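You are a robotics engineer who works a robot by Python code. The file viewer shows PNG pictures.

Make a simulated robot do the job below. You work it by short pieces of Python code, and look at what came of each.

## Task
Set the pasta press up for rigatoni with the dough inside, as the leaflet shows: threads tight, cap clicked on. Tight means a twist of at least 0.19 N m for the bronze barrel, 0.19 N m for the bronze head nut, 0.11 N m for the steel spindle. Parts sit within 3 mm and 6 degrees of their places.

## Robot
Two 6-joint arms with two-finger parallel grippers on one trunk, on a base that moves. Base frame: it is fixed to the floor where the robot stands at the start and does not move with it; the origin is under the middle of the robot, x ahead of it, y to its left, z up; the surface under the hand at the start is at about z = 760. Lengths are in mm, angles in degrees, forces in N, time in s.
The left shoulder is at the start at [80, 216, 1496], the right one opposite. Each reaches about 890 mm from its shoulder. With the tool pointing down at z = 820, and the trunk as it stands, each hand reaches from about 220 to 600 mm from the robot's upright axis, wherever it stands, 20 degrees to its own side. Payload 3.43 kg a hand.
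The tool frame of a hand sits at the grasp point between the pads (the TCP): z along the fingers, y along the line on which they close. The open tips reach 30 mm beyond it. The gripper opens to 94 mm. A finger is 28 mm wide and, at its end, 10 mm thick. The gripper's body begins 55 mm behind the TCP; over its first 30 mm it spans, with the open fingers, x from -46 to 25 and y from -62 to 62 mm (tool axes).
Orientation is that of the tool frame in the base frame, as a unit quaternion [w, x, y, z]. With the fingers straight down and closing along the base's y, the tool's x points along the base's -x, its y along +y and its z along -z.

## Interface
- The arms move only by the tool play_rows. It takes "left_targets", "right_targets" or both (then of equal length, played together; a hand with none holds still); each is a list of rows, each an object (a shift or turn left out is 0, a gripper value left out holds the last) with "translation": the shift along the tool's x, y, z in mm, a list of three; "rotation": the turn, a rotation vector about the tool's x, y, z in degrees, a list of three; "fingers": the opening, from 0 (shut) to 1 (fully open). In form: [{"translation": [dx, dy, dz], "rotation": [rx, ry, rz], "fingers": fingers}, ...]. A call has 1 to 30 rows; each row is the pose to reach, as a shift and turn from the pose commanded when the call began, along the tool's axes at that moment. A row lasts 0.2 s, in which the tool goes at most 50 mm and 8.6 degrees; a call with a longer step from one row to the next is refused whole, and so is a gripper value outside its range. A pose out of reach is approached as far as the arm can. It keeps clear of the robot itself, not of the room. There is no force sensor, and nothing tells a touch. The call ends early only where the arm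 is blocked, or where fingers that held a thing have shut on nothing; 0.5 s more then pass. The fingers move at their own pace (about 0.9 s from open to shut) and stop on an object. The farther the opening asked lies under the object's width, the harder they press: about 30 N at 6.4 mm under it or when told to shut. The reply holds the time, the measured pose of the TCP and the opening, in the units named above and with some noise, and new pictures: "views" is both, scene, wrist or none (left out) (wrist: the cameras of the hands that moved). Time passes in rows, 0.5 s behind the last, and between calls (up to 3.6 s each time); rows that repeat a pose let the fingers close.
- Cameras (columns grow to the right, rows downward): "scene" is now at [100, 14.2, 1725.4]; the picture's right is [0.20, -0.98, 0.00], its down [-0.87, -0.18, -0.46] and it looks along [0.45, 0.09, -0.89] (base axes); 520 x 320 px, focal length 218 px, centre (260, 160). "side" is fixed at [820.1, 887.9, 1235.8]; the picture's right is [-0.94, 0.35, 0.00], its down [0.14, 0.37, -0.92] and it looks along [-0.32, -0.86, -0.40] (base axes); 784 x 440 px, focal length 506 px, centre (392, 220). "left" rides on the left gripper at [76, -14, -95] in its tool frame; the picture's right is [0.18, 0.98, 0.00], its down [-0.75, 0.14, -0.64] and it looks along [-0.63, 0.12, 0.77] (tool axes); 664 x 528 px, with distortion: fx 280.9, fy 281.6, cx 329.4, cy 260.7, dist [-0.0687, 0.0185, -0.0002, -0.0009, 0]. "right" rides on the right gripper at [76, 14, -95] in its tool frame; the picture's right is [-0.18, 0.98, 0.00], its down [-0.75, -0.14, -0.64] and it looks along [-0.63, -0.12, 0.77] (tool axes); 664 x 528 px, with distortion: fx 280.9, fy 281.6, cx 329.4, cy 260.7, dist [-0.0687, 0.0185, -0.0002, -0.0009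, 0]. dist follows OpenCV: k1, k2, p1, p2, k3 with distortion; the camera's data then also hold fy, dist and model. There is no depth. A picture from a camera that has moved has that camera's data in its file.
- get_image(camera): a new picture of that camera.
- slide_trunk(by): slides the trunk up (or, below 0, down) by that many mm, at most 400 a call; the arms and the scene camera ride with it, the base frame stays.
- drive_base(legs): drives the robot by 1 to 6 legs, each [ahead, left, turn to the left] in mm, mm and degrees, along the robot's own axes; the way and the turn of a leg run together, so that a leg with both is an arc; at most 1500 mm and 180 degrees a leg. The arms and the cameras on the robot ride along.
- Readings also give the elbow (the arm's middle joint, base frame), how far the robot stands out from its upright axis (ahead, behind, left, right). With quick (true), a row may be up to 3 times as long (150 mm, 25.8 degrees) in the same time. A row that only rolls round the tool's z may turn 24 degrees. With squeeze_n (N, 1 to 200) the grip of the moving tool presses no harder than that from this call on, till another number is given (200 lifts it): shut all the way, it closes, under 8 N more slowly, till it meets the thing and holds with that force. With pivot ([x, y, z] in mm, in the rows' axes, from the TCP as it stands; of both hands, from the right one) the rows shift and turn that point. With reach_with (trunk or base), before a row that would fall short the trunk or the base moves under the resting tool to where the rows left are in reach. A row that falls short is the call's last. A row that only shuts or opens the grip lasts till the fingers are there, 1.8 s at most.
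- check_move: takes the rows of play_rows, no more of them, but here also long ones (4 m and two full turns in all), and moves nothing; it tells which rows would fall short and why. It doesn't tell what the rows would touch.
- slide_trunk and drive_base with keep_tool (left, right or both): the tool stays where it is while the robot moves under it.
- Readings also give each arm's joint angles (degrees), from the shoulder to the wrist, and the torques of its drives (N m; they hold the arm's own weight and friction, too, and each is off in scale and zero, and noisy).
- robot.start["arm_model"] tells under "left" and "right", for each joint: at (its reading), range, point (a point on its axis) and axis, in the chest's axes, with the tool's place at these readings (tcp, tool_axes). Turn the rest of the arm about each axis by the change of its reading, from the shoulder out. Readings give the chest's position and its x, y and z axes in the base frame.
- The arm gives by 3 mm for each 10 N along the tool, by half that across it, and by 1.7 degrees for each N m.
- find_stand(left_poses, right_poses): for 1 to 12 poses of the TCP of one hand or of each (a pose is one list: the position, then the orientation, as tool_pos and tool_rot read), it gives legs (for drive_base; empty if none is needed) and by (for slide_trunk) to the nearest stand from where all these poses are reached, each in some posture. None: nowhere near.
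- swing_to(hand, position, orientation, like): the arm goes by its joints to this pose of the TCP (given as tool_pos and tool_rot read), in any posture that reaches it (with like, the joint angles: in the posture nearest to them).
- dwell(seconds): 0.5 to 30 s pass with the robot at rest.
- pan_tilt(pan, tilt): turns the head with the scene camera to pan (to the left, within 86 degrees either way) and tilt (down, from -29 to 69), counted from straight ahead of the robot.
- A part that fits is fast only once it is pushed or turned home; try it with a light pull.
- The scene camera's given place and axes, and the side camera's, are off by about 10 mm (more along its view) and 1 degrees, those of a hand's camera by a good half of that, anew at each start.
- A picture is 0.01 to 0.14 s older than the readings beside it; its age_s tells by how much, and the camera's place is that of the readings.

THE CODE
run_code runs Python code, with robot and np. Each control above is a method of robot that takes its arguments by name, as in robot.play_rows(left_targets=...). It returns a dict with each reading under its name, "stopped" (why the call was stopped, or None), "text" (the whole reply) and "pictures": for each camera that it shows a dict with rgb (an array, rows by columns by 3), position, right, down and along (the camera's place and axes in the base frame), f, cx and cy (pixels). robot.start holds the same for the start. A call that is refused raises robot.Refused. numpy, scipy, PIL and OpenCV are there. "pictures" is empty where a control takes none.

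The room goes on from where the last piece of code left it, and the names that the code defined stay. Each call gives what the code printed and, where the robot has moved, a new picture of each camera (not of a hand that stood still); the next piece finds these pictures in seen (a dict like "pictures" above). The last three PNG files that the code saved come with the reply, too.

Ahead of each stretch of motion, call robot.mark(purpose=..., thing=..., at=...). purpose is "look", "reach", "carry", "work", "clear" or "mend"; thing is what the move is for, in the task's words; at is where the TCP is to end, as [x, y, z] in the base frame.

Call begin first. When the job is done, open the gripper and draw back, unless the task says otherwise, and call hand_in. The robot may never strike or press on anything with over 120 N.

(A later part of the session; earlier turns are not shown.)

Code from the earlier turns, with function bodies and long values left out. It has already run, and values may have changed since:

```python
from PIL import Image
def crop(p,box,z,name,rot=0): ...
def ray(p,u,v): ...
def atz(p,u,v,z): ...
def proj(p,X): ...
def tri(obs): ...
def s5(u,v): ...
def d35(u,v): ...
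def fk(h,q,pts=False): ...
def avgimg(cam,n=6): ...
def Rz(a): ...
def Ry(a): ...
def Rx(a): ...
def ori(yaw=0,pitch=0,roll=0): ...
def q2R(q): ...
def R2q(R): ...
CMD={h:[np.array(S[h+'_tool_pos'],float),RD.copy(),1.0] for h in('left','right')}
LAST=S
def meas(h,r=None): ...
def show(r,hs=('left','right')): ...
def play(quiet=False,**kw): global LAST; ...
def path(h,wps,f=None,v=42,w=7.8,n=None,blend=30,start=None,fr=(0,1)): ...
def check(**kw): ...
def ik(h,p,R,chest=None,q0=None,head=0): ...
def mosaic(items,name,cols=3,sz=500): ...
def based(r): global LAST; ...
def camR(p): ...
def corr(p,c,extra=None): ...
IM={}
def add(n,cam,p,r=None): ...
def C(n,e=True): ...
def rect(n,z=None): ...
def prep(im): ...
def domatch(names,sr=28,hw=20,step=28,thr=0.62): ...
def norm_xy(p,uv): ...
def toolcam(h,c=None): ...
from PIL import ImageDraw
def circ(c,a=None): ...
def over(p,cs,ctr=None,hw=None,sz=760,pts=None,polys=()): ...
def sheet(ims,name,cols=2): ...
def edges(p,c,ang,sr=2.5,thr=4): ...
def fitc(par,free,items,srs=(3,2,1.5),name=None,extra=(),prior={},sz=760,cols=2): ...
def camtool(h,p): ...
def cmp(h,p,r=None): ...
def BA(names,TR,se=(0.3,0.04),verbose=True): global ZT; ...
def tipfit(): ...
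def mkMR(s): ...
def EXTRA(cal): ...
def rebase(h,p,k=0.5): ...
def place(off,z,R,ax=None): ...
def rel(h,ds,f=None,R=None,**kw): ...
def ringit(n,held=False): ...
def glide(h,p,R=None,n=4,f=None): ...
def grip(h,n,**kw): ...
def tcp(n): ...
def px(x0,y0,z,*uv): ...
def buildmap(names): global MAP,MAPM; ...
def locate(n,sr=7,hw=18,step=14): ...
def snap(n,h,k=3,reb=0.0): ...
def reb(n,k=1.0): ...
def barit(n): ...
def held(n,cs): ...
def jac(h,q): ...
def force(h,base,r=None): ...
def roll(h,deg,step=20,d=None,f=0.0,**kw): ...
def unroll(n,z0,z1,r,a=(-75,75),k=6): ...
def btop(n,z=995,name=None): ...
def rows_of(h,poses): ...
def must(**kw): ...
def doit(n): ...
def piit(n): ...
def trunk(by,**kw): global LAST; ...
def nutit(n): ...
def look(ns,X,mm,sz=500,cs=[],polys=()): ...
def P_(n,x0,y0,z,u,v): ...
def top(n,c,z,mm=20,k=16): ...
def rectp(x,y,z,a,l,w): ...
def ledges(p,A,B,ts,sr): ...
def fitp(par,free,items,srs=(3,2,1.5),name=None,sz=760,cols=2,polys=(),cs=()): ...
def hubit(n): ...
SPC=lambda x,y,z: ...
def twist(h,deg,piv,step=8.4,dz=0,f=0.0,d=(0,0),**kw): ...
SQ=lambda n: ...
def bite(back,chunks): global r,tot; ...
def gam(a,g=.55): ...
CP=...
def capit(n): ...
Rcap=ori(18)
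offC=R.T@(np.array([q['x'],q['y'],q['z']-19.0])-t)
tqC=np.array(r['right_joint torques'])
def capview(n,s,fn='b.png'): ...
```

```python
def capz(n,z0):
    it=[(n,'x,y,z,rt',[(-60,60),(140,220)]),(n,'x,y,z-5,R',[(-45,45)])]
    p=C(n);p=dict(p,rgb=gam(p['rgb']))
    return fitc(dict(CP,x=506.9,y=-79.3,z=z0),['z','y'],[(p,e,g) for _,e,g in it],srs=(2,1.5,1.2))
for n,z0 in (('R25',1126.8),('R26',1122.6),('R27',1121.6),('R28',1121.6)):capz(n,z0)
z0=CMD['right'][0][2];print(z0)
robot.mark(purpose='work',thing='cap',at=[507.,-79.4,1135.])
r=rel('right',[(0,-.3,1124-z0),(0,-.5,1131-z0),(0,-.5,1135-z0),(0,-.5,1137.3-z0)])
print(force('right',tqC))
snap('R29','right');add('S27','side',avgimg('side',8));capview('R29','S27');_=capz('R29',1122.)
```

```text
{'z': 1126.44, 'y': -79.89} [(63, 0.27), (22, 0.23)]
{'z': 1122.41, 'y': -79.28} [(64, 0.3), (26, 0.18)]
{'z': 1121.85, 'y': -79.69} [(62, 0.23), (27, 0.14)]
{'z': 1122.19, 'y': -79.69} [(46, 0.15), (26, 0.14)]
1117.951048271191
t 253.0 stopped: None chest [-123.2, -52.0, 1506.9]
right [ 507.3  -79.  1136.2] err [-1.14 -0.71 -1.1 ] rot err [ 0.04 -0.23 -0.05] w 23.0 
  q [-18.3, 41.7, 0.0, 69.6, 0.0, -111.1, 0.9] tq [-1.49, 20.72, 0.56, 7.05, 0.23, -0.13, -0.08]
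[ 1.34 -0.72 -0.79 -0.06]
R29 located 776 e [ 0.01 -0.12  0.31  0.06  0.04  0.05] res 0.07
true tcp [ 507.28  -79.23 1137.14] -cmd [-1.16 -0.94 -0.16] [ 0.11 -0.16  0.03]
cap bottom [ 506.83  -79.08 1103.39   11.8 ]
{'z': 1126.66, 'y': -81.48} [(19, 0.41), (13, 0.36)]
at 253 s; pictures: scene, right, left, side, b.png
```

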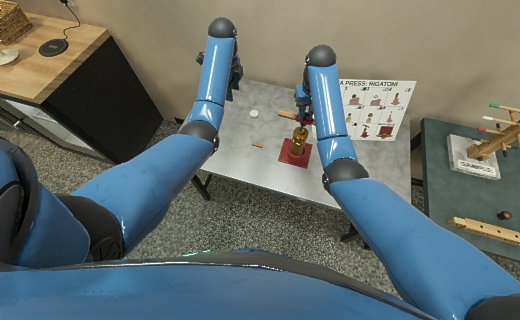

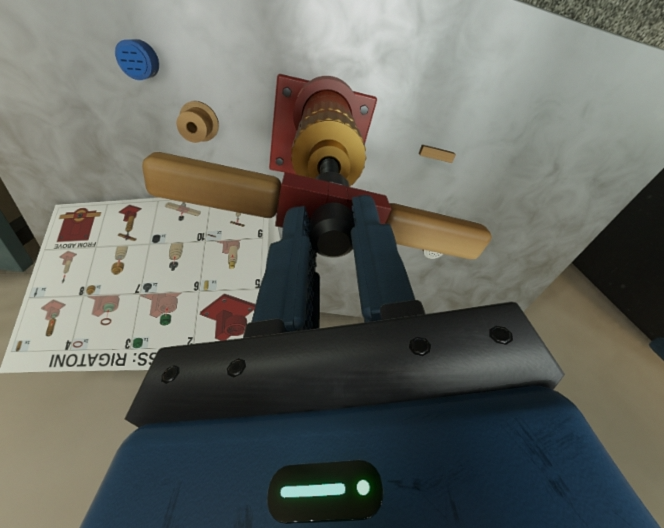

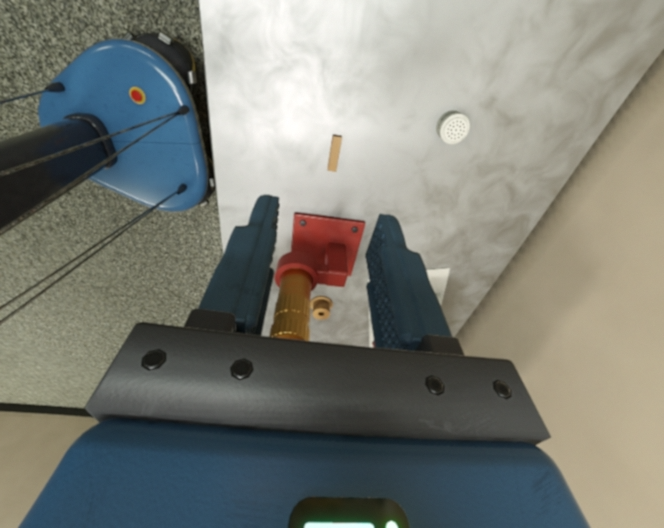

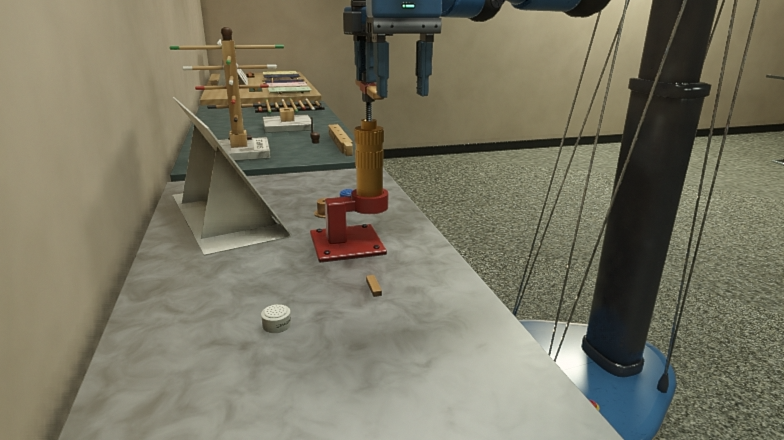

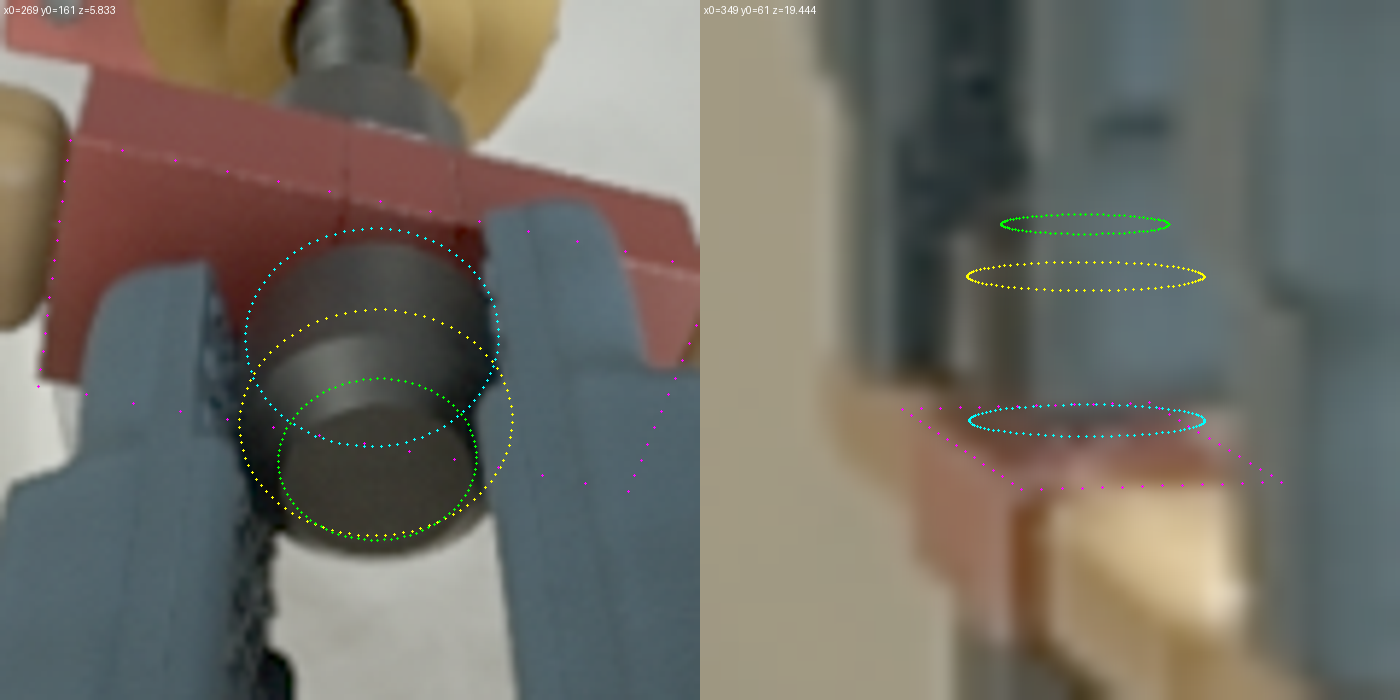

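```python
robot.mark(purpose='mend',thing='cap',at=[float(v) for v in CMD['right'][0]+[0,0,17]])
r=rel('right',[(0,0,5),(0,0,12),(0,0,17)])
print(force('right',tqC))
snap('R30','right');add('S28','side',avgimg('side',8))
t,R=tcp('R30')
c0=t+R@np.array([offC[0],offC[1],30.5])
p=C('R30');pg=dict(p,rgb=gam(p['rgb']))
q=fitc(dict(CP,x=c0[0],y=c0[1],z=c0[2]+19),['z','y'],[(pg,'x,y,z,rt',[(-60,60),(140,220)]),(pg,'x,y,z-5,R',[(-45,45)]),(pg,'x,y,z-18.8,R',[(-45,45)])],srs=(2,1.5,1.2))
offC0=offC.copy()
offC=R.T@(np.array([q['x'],q['y'],q['z']-19.0])-t);print(offC)
capview('R30','S28')
```

```text
t 254.0 stopped: None chest [-123.1, -51.9, 1506.8]
right [ 507.7  -78.9 1152.4] err [-0.74 -0.61 -1.9 ] rot err [ 0.13 -0.1  -0.05] w 23.0 
  q [-18.3, 42.6, 0.0, 70.9, 0.1, -113.3, 1.0] tq [-0.39, 21.17, 0.57, 6.7, -0.12, 0.03, -0.1]
[-0.06  0.83 -0.28 -0.08]
R30 located 825 e [-1.4  -0.25  0.09  0.04  0.1  -0.  ] res 0.07
true tcp [ 507.06  -78.93 1153.16] -cmd [-1.38 -0.64 -1.14] [ 0.14 -0.03  0.01]
{'z': 1142.23, 'y': -78.86} [(46, 0.16), (20, 0.2), (13, 1.04)]
[ 0.51  0.17 29.93]
cap bottom [ 506.54  -78.86 1123.23   11.8 ]
at 254 s; pictures: scene, right, side, b.png
```

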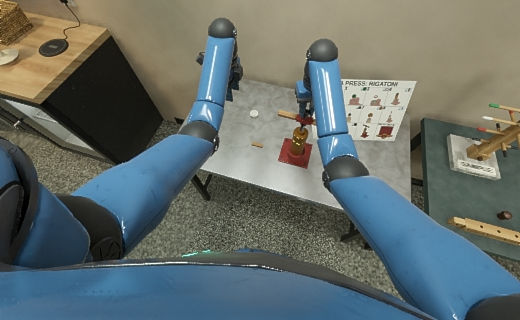

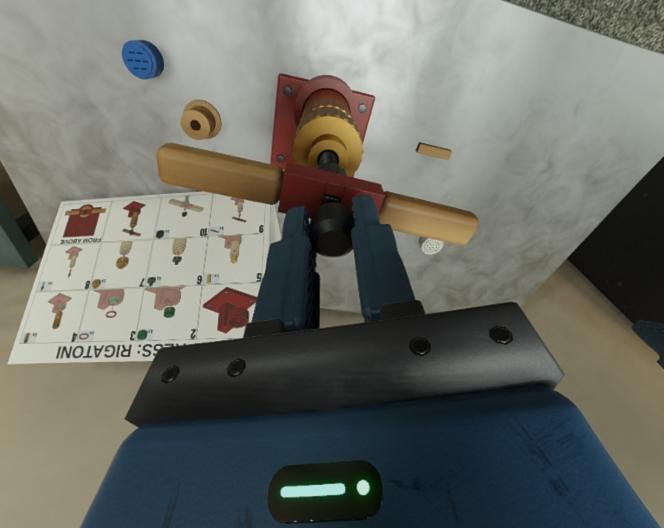

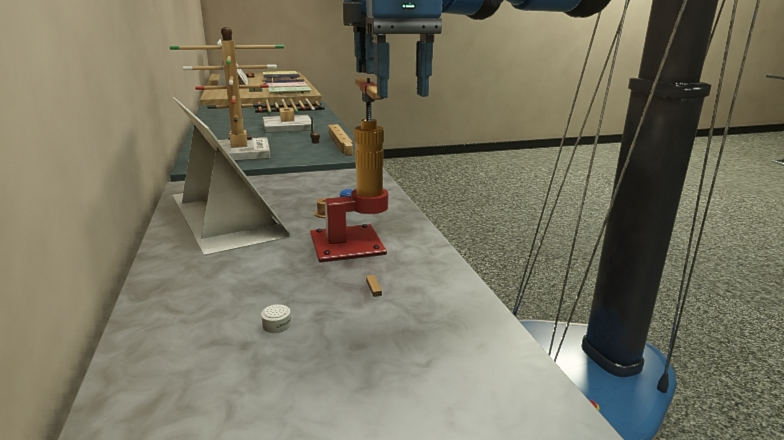

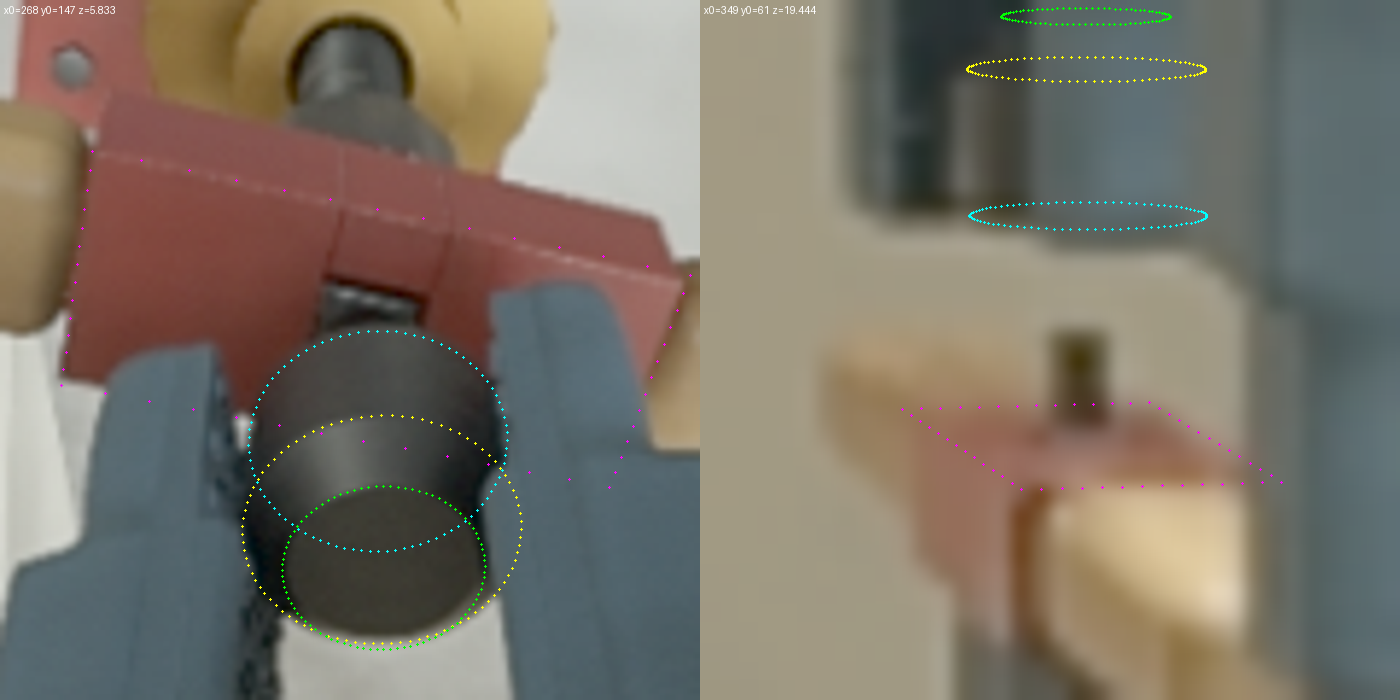

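```python
tqC2=(tqC+np.array(r['right_joint torques']))/2
pC=CMD['right'][0]+[.3,-.3,0]
def toz(zs,**kw):
    return play(right=[(np.r_[pC[:2],z],Rcap,None) for z in zs],quiet=True,**kw)
import io,contextlib
def logz(n):
    F=force('right',tqC2);m=meas('right',LAST)[0]
    with contextlib.redirect_stdout(io.StringIO()):
        snap(n,'right');t,R=tcp(n);q=capz(n,(t+R@offC)[2]+19)
    print(n,'cmd',round(CMD['right'][0][2],1),'true',t,'meas z',m[2],'cap bottom',(t+R@offC).round(2),'fit',round(q['z']-19,2),'F',F)
robot.mark(purpose='mend',thing='cap',at=[507.,-79.4,1132.5])
toz([1149,1142,1138,1136]);logz('R31')
for i,zz in enumerate([1133.5,1131,1128,1124]):
    toz([zz]);logz('R%d'%(32+i))
add('S29','side',avgimg('side',8));capview('R35','S29')
```

```text
R31 cmd 1136.0 true [ 507.33  -79.3  1135.82] meas z 1135.3 cap bottom [ 506.84  -79.25 1105.89] fit 1105.76 F [ 0.74 -1.1  -0.09 -0.05]
R32 cmd 1133.5 true [ 507.63  -79.36 1134.36] meas z 1134.3 cap bottom [ 507.1   -79.31 1104.43] fit 1104.75 F [-0.31 -0.72  4.17 -0.04]
R33 cmd 1131.0 true [ 507.3   -79.46 1134.16] meas z 1134.2 cap bottom [ 506.9   -79.37 1104.22] fit 1104.07 F [ 1.82 -0.16  7.59 -0.1 ]
R34 cmd 1128.0 true [ 507.38  -79.84 1133.11] meas z 1132.8 cap bottom [ 507.06  -79.77 1103.18] fit 1103.19 F [ 1.24 -1.46 12.5  -0.06]
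R35 cmd 1124.0 true [ 507.08  -79.76 1133.12] meas z 1132.8 cap bottom [ 506.85  -79.71 1103.18] fit 1102.76 F [ 2.01 -3.14 16.45 -0.03]
cap bottom [ 506.85  -79.71 1103.18   11.8 ]
at 257 s; pictures: scene, right, side, b.png
```

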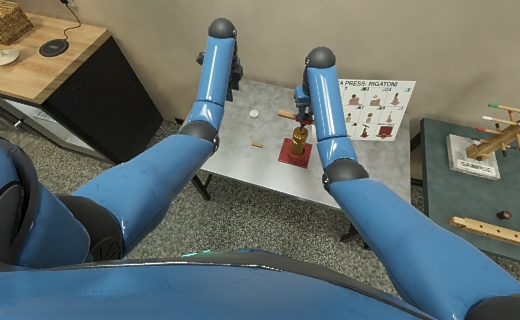

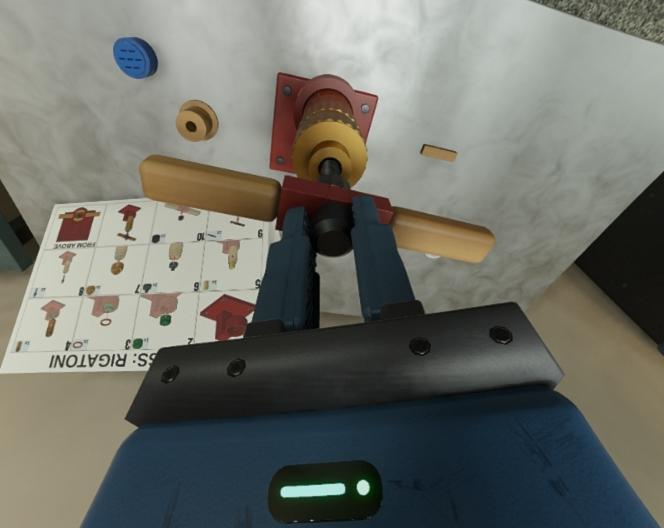

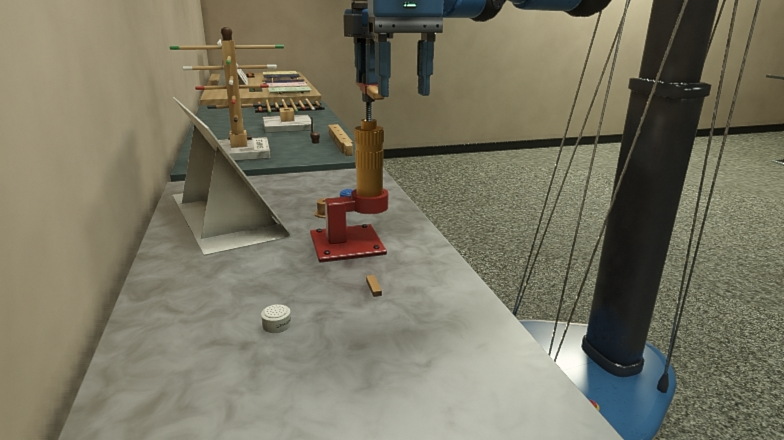

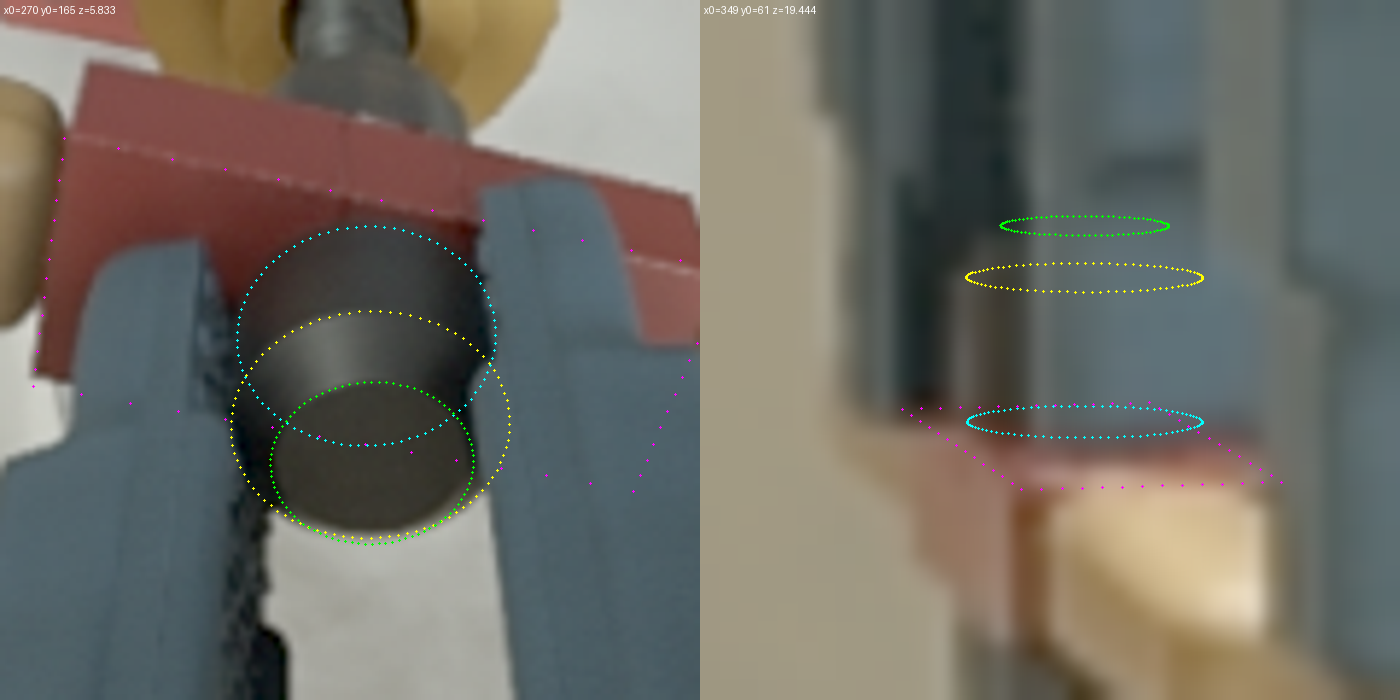

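```python
robot.mark(purpose='work',thing='cap',at=[507.,-79.4,1133.3])
toz([1128,1131,1133]);logz('R36')
toz([1134.2,1135.0]);logz('R37')
```

```text
R36 cmd 1133.0 true [ 507.49  -79.78 1133.19] meas z 1132.9 cap bottom [ 507.13  -79.8  1103.25] fit 1103.5 F [ 1.59 -2.59  2.56  0.02]
R37 cmd 1135.0 true [ 507.53  -79.75 1133.21] meas z 1132.9 cap bottom [ 507.13  -79.82 1103.27] fit 1103.53 F [ 0.91 -2.43 -0.71  0.06]
at 258 s; pictures: scene, side
```

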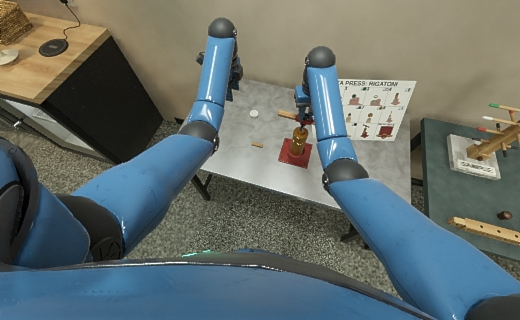

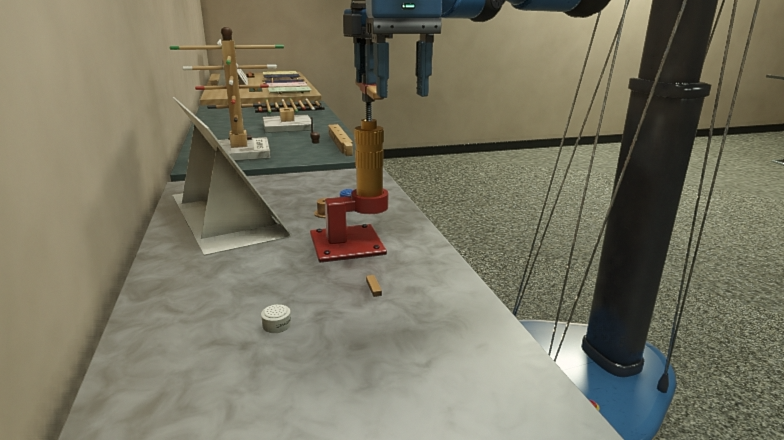

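```python
toz([1136.2]);logz('R38')
```

```text
R38 cmd 1136.2 true [ 507.48  -79.73 1133.22] meas z 1132.9 cap bottom [ 507.08  -79.8  1103.28] fit 1103.41 F [ 1.1  -2.19 -4.28 -0.17]
at 258 s; pictures: scene, side
```

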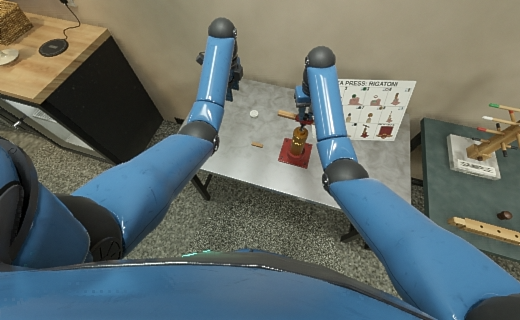

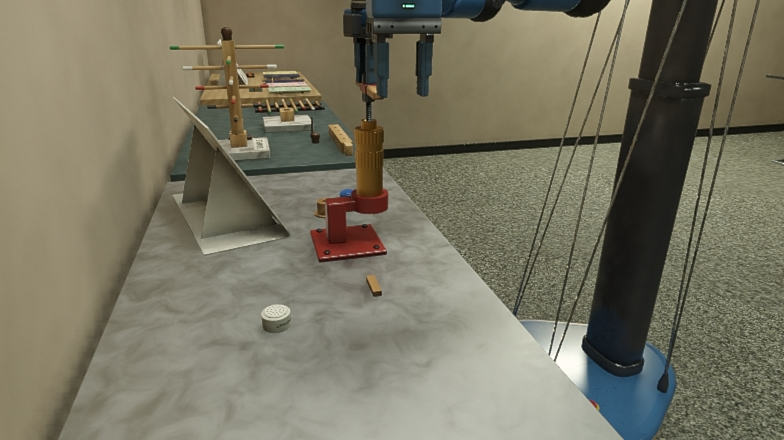

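```python
Fs=[]
for i in range(6):
    rr=robot.get_image(camera='scene')
    if 'right_joint torques' in rr:Fs.append(force('right',tqC2,rr))
print(np.mean(Fs,0) if Fs else rr.keys())
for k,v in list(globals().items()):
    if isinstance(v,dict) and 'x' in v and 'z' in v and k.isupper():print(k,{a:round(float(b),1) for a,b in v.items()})
print([ (n,np.round(tcp(n)[0],0)) for n in ['L66','L67','L68','L69','L70','L71'] if n in IM])
ims=[]
for n in ['S21','S28']:
    p=C(n);pg=dict(p,rgb=gam(p['rgb'],.7));ims.append(over(pg,[(507.1,-79.8,1111.7,3.1)],proj(p,[507,-79.6,1104])[0],10,600,polys=[rectp(507.1,-79.8,1103.2,84.5,9.4,9.4)]))
for n in ['R30','L70']:
    p=C(n);pg=dict(p,rgb=gam(p['rgb'],.6));ims.append(over(pg,[],proj(p,[507,-79.6,1103])[0],24,600,polys=[rectp(507.1,-79.8,1103.2,84.5,9.4,9.4),rectp(507,-79.3,1101,84.5,10.4,10.4)]))
sheet(ims,'a.png')
```

```text
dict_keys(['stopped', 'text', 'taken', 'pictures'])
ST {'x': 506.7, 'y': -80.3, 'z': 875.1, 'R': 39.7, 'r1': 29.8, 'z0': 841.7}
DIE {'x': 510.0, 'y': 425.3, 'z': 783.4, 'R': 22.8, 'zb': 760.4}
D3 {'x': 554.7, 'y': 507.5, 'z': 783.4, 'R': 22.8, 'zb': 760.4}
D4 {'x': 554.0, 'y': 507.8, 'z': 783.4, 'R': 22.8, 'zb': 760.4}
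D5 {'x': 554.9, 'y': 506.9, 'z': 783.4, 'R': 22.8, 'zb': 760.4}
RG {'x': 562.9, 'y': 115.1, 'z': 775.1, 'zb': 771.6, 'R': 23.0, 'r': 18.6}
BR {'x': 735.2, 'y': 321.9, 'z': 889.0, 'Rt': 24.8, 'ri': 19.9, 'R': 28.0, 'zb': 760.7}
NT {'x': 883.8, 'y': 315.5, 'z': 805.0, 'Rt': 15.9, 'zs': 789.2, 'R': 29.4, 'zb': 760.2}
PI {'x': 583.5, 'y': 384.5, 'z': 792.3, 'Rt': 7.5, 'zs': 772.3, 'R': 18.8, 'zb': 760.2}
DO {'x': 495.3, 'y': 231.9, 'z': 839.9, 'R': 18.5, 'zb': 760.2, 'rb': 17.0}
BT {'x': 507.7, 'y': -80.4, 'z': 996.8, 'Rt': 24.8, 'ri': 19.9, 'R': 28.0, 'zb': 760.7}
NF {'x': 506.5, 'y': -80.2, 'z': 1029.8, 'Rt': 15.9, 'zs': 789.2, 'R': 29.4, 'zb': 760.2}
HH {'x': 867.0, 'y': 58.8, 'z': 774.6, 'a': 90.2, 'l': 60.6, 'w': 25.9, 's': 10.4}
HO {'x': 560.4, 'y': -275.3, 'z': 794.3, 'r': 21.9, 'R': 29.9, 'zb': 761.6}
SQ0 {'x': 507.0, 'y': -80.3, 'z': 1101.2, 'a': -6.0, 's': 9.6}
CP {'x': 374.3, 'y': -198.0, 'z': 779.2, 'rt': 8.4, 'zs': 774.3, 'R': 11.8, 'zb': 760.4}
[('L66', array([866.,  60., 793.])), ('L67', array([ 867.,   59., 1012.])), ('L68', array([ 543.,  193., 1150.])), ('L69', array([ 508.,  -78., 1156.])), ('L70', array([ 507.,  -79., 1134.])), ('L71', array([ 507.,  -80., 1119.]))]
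at 258 s; pictures: a.png
```

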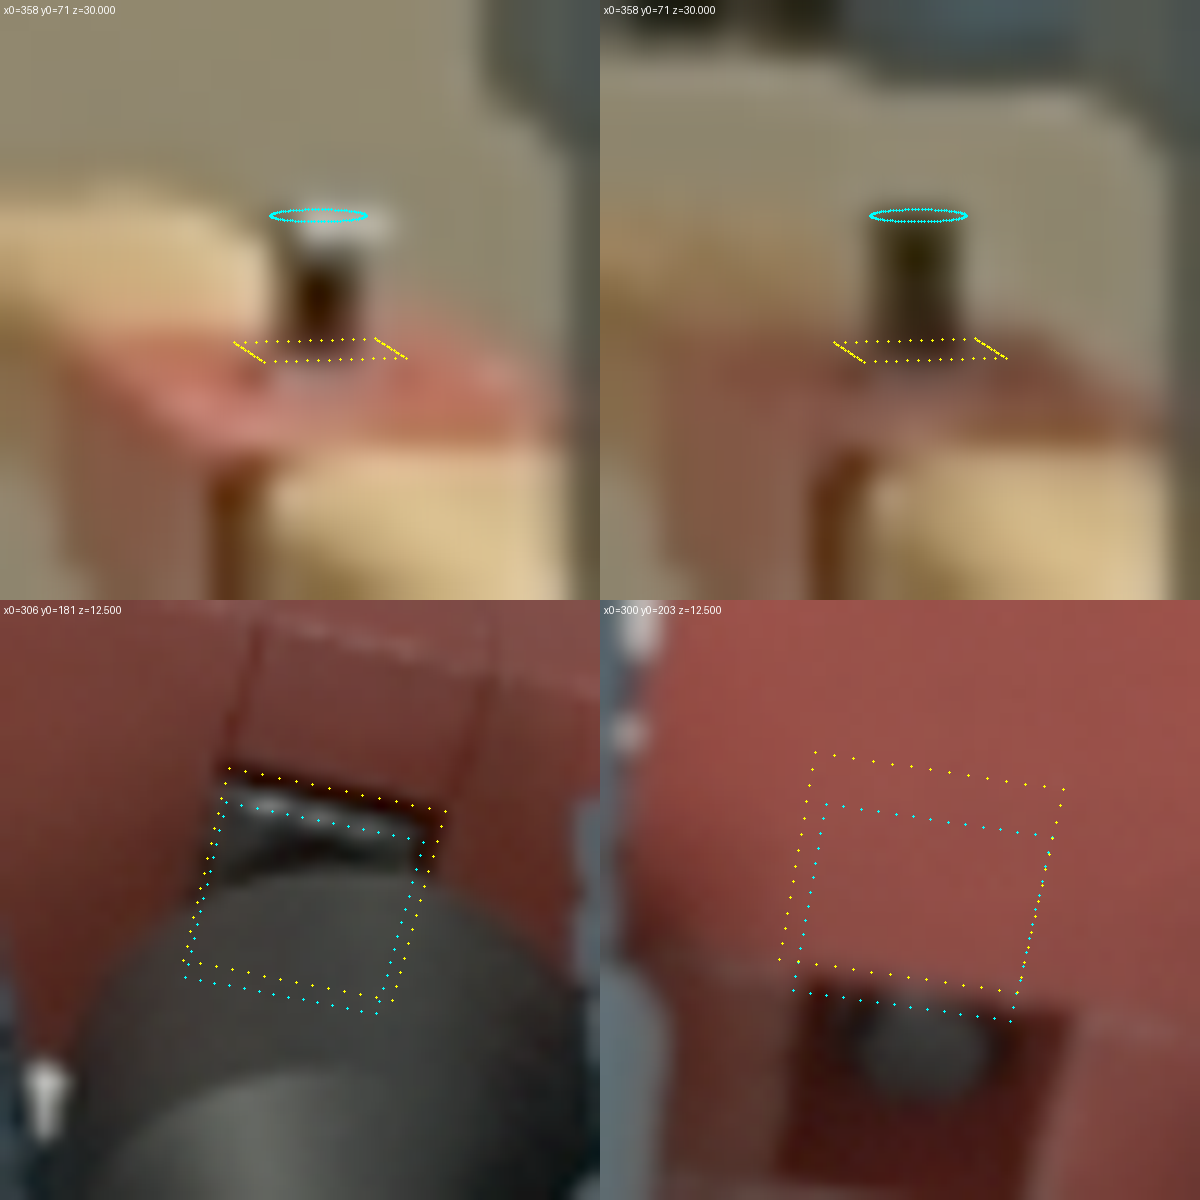

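```python
p=C('L71');print(p['position'])
a=Image.fromarray(gam(top('L71',[507,-82],1101,mm=16,k=30),.6))
d=ImageDraw.Draw(a)
for k in range(-15,16,5):
    d.line((480+k*30,0,480+k*30,12),fill='cyan');d.line((0,480+k*30,12,480+k*30),fill='cyan')
a.save('a.png')
ims=[]
for n in ['R27','R28','R33','R38']:
    ims.append(Image.fromarray(gam(top(n,[503,-79.5],1101,mm=20,k=15),.45)))
sheet(ims,'b.png')
for n in ['R27','R28','R33','R38']:print(C(n)['position'])
```

```text
[ 502.35    0.7  1211.  ]
[ 426.11  -93.47 1233.17]
[ 425.56  -93.83 1229.36]
[ 426.59  -93.63 1231.16]
[ 426.81  -93.34 1230.33]
at 258 s; pictures: a.png, b.png
```

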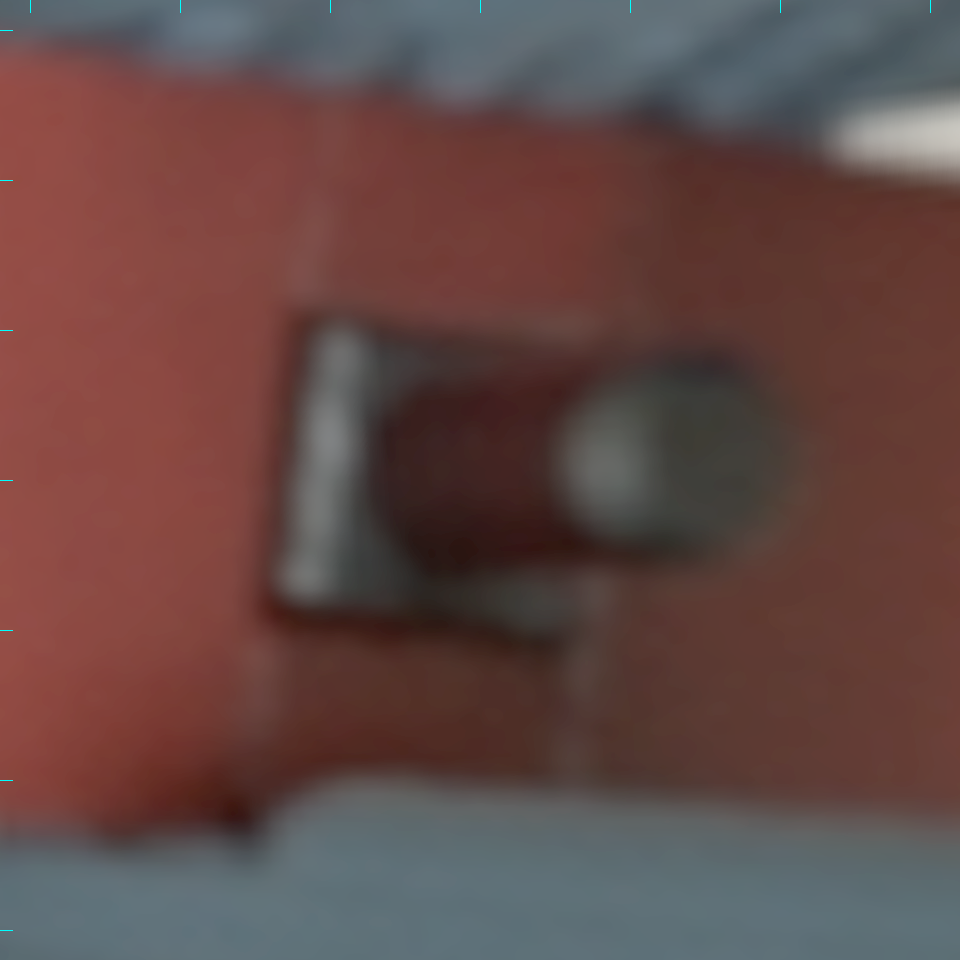

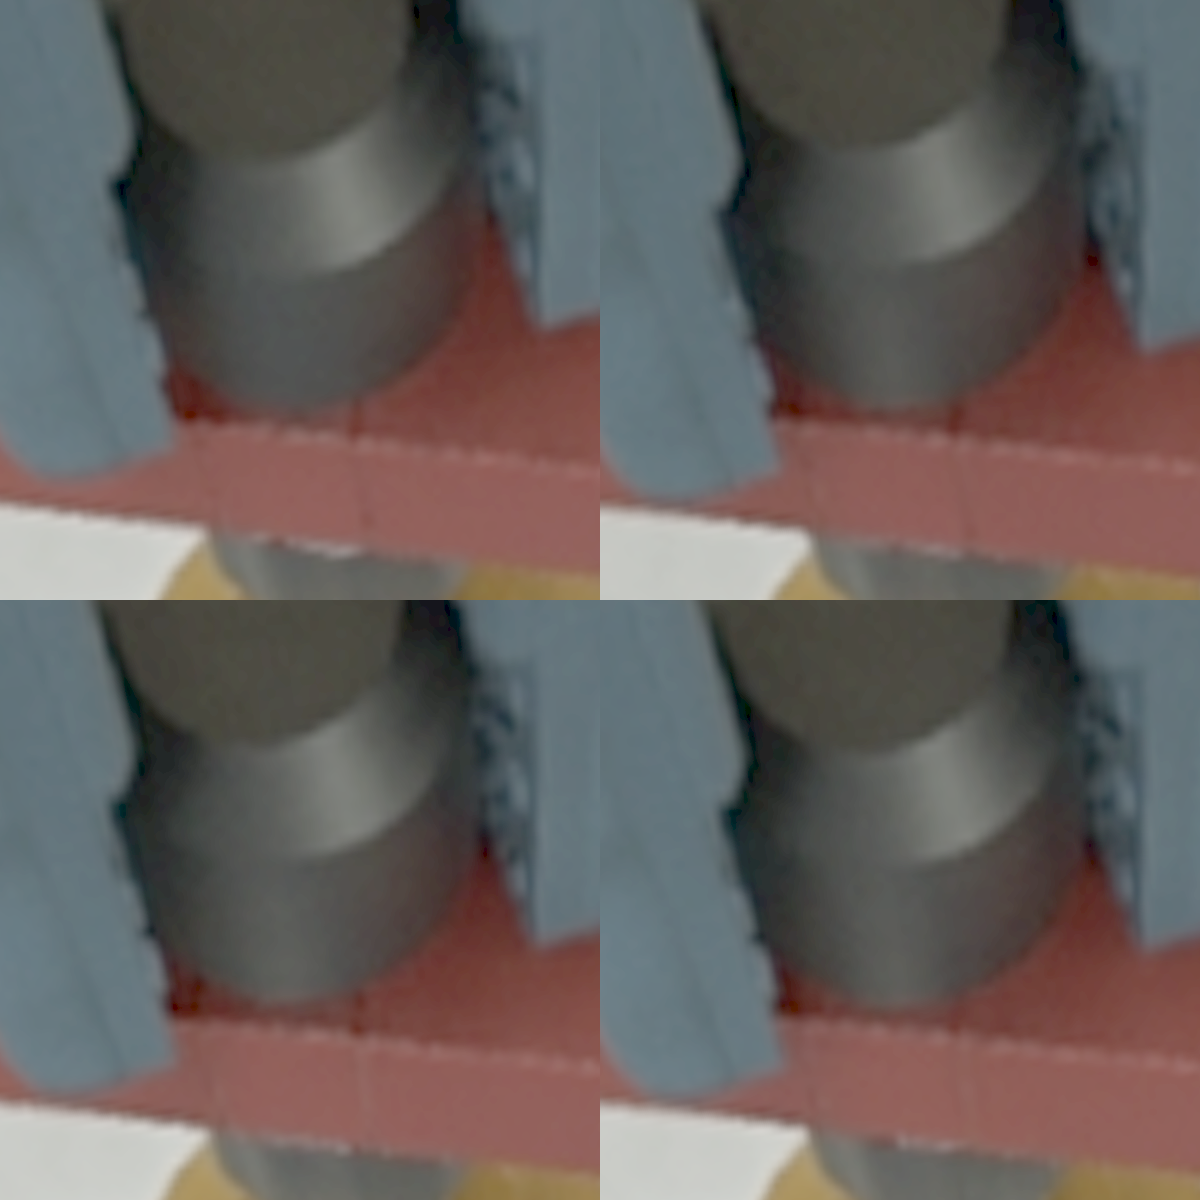

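```python
pend=np.array([400.,-170,1200])
robot.mark(purpose='clear',thing='cap',at=[float(v) for v in pend])
pn=np.r_[pC[0],pC[1]-.5,1134.2]
st=[pn,Rcap,0.55]
pb=path('right',[(pn+[0,0,22],ori(18,2)),((480,-92,1185),ori(17,14)),(pend,ori(10,32))],f=1.0,start=st,blend=15,fr=(.4,1))
must(right=[(pn,Rcap,None),(pn,Rcap,.55)]+pb)
for p,R,f in pb:print(np.round(p),f)
r=play(right=[(pn,Rcap,None),(pn,Rcap,.55)])
print([k for k in r if 'right' in k])
w=[r[k] for k in r if k.startswith('right') and ('open' in k or 'width' in k)];print(w)
assert w and (w[0]>40 or .4<w[0]<=1)
r=play(right=pb)
snap('R39','right');add('S30','side',avgimg('side',10))
cs=[(507.1,-79.8,1103,11.8),(507.1,-79.8,1117,11.8),(507.1,-79.8,1122,8.35)]
ims=[]
for n,hw in (('R39',45),('S30',18)):
    p=C(n);pg=dict(p,rgb=gam(p['rgb'],.6));ims.append(over(pg,cs,proj(p,[507,-79.6,1108])[0],hw,700,polys=[rectp(506.8,-79.05,1101,84.5,60,26)]))
sheet(ims,'b.png')
```

```text
every row is in reach
[ 508.  -79. 1150.] None
[ 496.  -85. 1169.] None
[ 479.  -94. 1184.] 1.0
[ 454. -117. 1190.] 1.0
[ 428. -143. 1195.] 1.0
[ 409. -161. 1198.] 1.0
[ 400. -170. 1200.] 1.0
t 259.2 stopped: None chest [-122.1, -51.5, 1507.3]
right [ 507.4  -79.8 1133.8] err [-1.34 -0.71 -0.4 ] rot err [ 0.26 -0.19  0.06] w 52.1 
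  q [-18.2, 41.7, 0.0, 69.1, 0.2, -110.5, 0.9] tq [-0.78, 19.72, 0.23, 7.41, 0.05, -0.06, -0.05]
['right_tool_pos', 'right_tool_rot', 'right_gripper_width', 'right_joint angles', 'right_joint torques', 'right_elbow', "right joints allow a turn about the tool's z of"]
[52.1]
t 261.2 stopped: None chest [-122.1, -51.6, 1507.3]
right [ 398.8 -170.8 1198.4] err [-1.2 -0.8 -1.6] rot err [ 0.15 -0.16 -0.05] w 93.8 
  q [-12.5, 10.6, 0.0, 128.1, -1.8, -106.5, 2.3] tq [-1.45, 11.63, 0.21, 6.04, -0.11, 0.56, -0.17]
R39 located 846 e [-1.31 -0.9  -0.73  0.16  0.03  0.11] res 0.06
true tcp [ 397.68 -171.04 1197.3 ] -cmd [-2.32 -1.04 -2.7 ] [ 0.2  -0.15 -0.01]
at 261 s; pictures: scene, right, side, b.png
```

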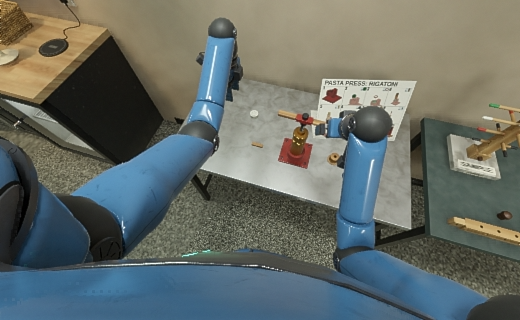

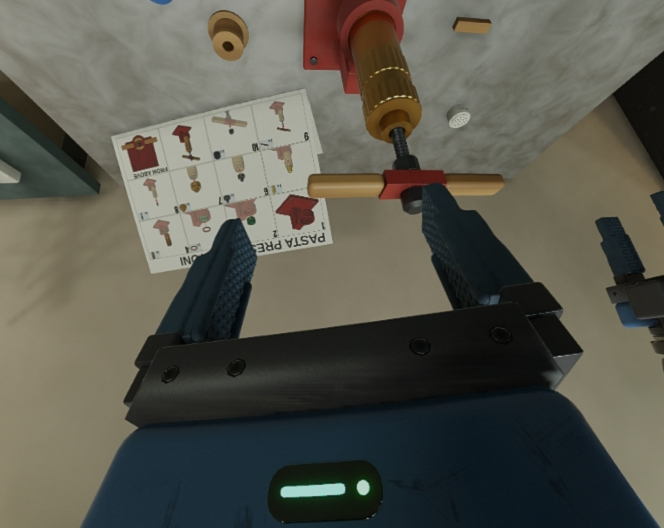

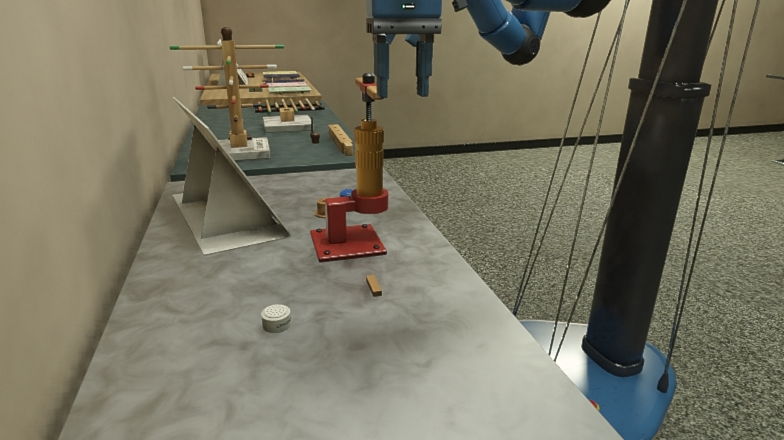

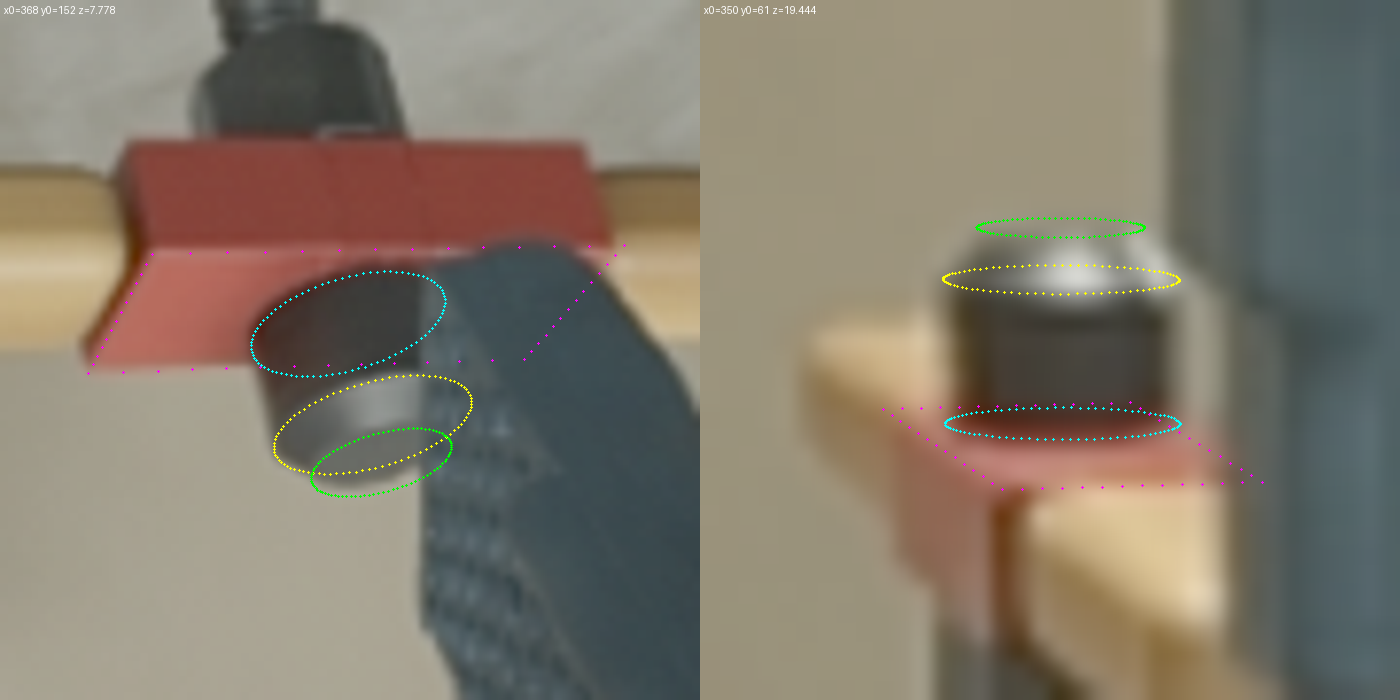

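```python
a=Image.fromarray(IM['R30']['p']['rgb']).crop((0,180,300,380)).rotate(180).resize((1200,800),Image.BICUBIC);a.save('a.png')
b=Image.fromarray(IM['S30']['p']['rgb']).crop((240,55,460,345)).resize((660,870),Image.BICUBIC);b.save('b.png')
```

```text
at 261 s; pictures: a.png, b.png
```

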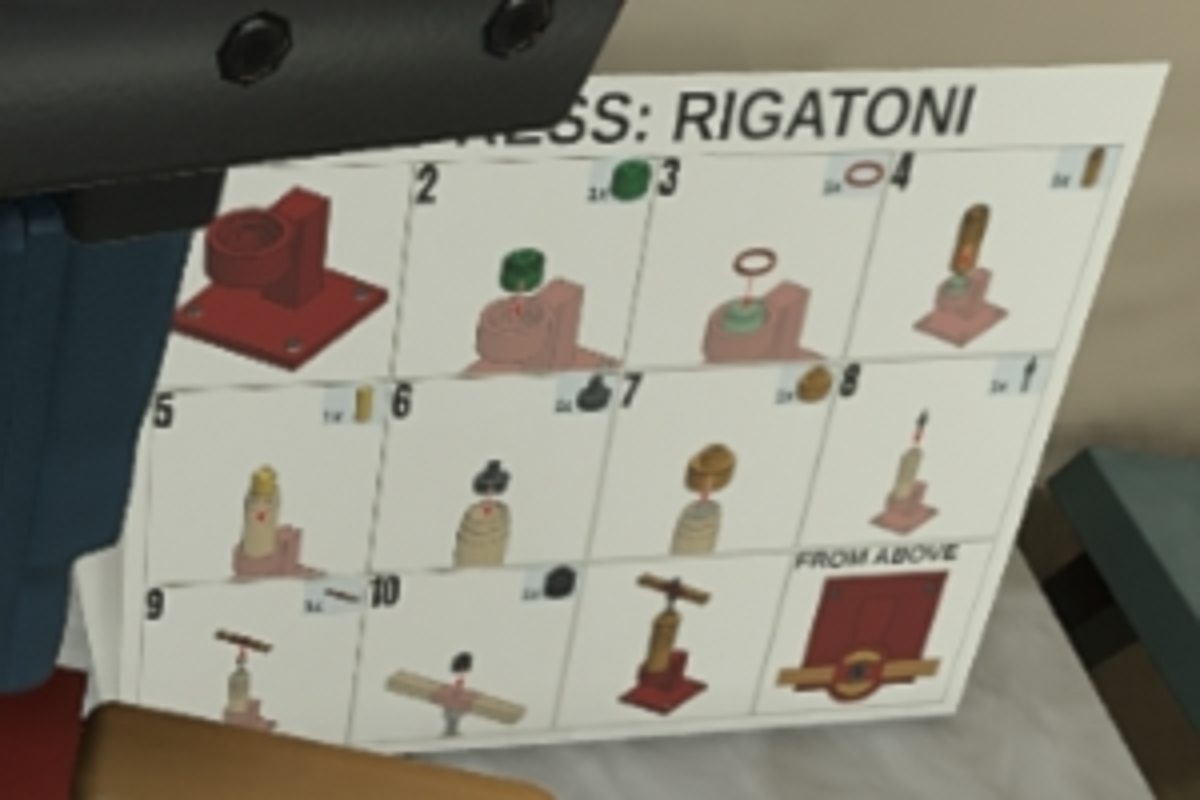

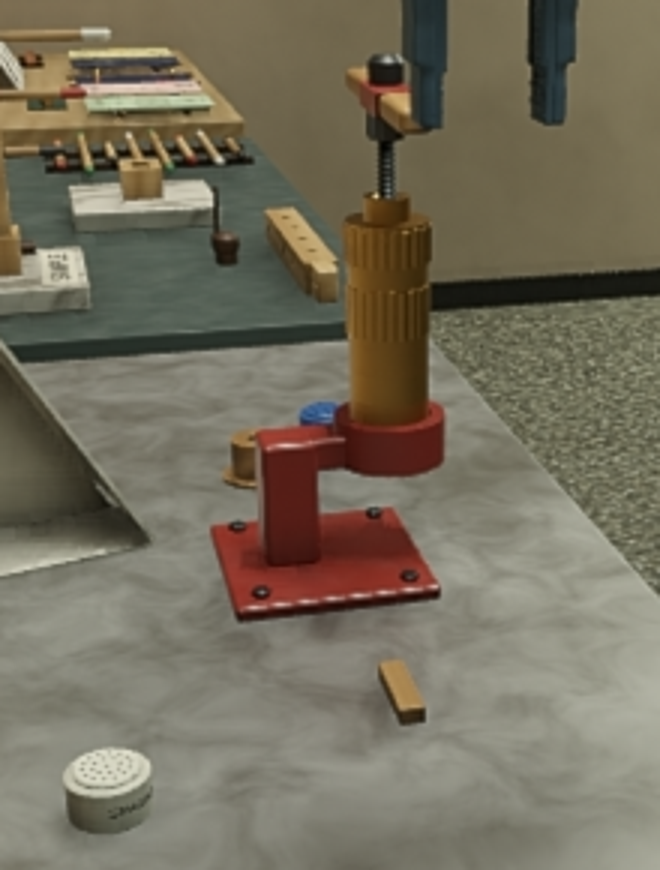

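Request:
hand_in()

```text
Handed in.
```

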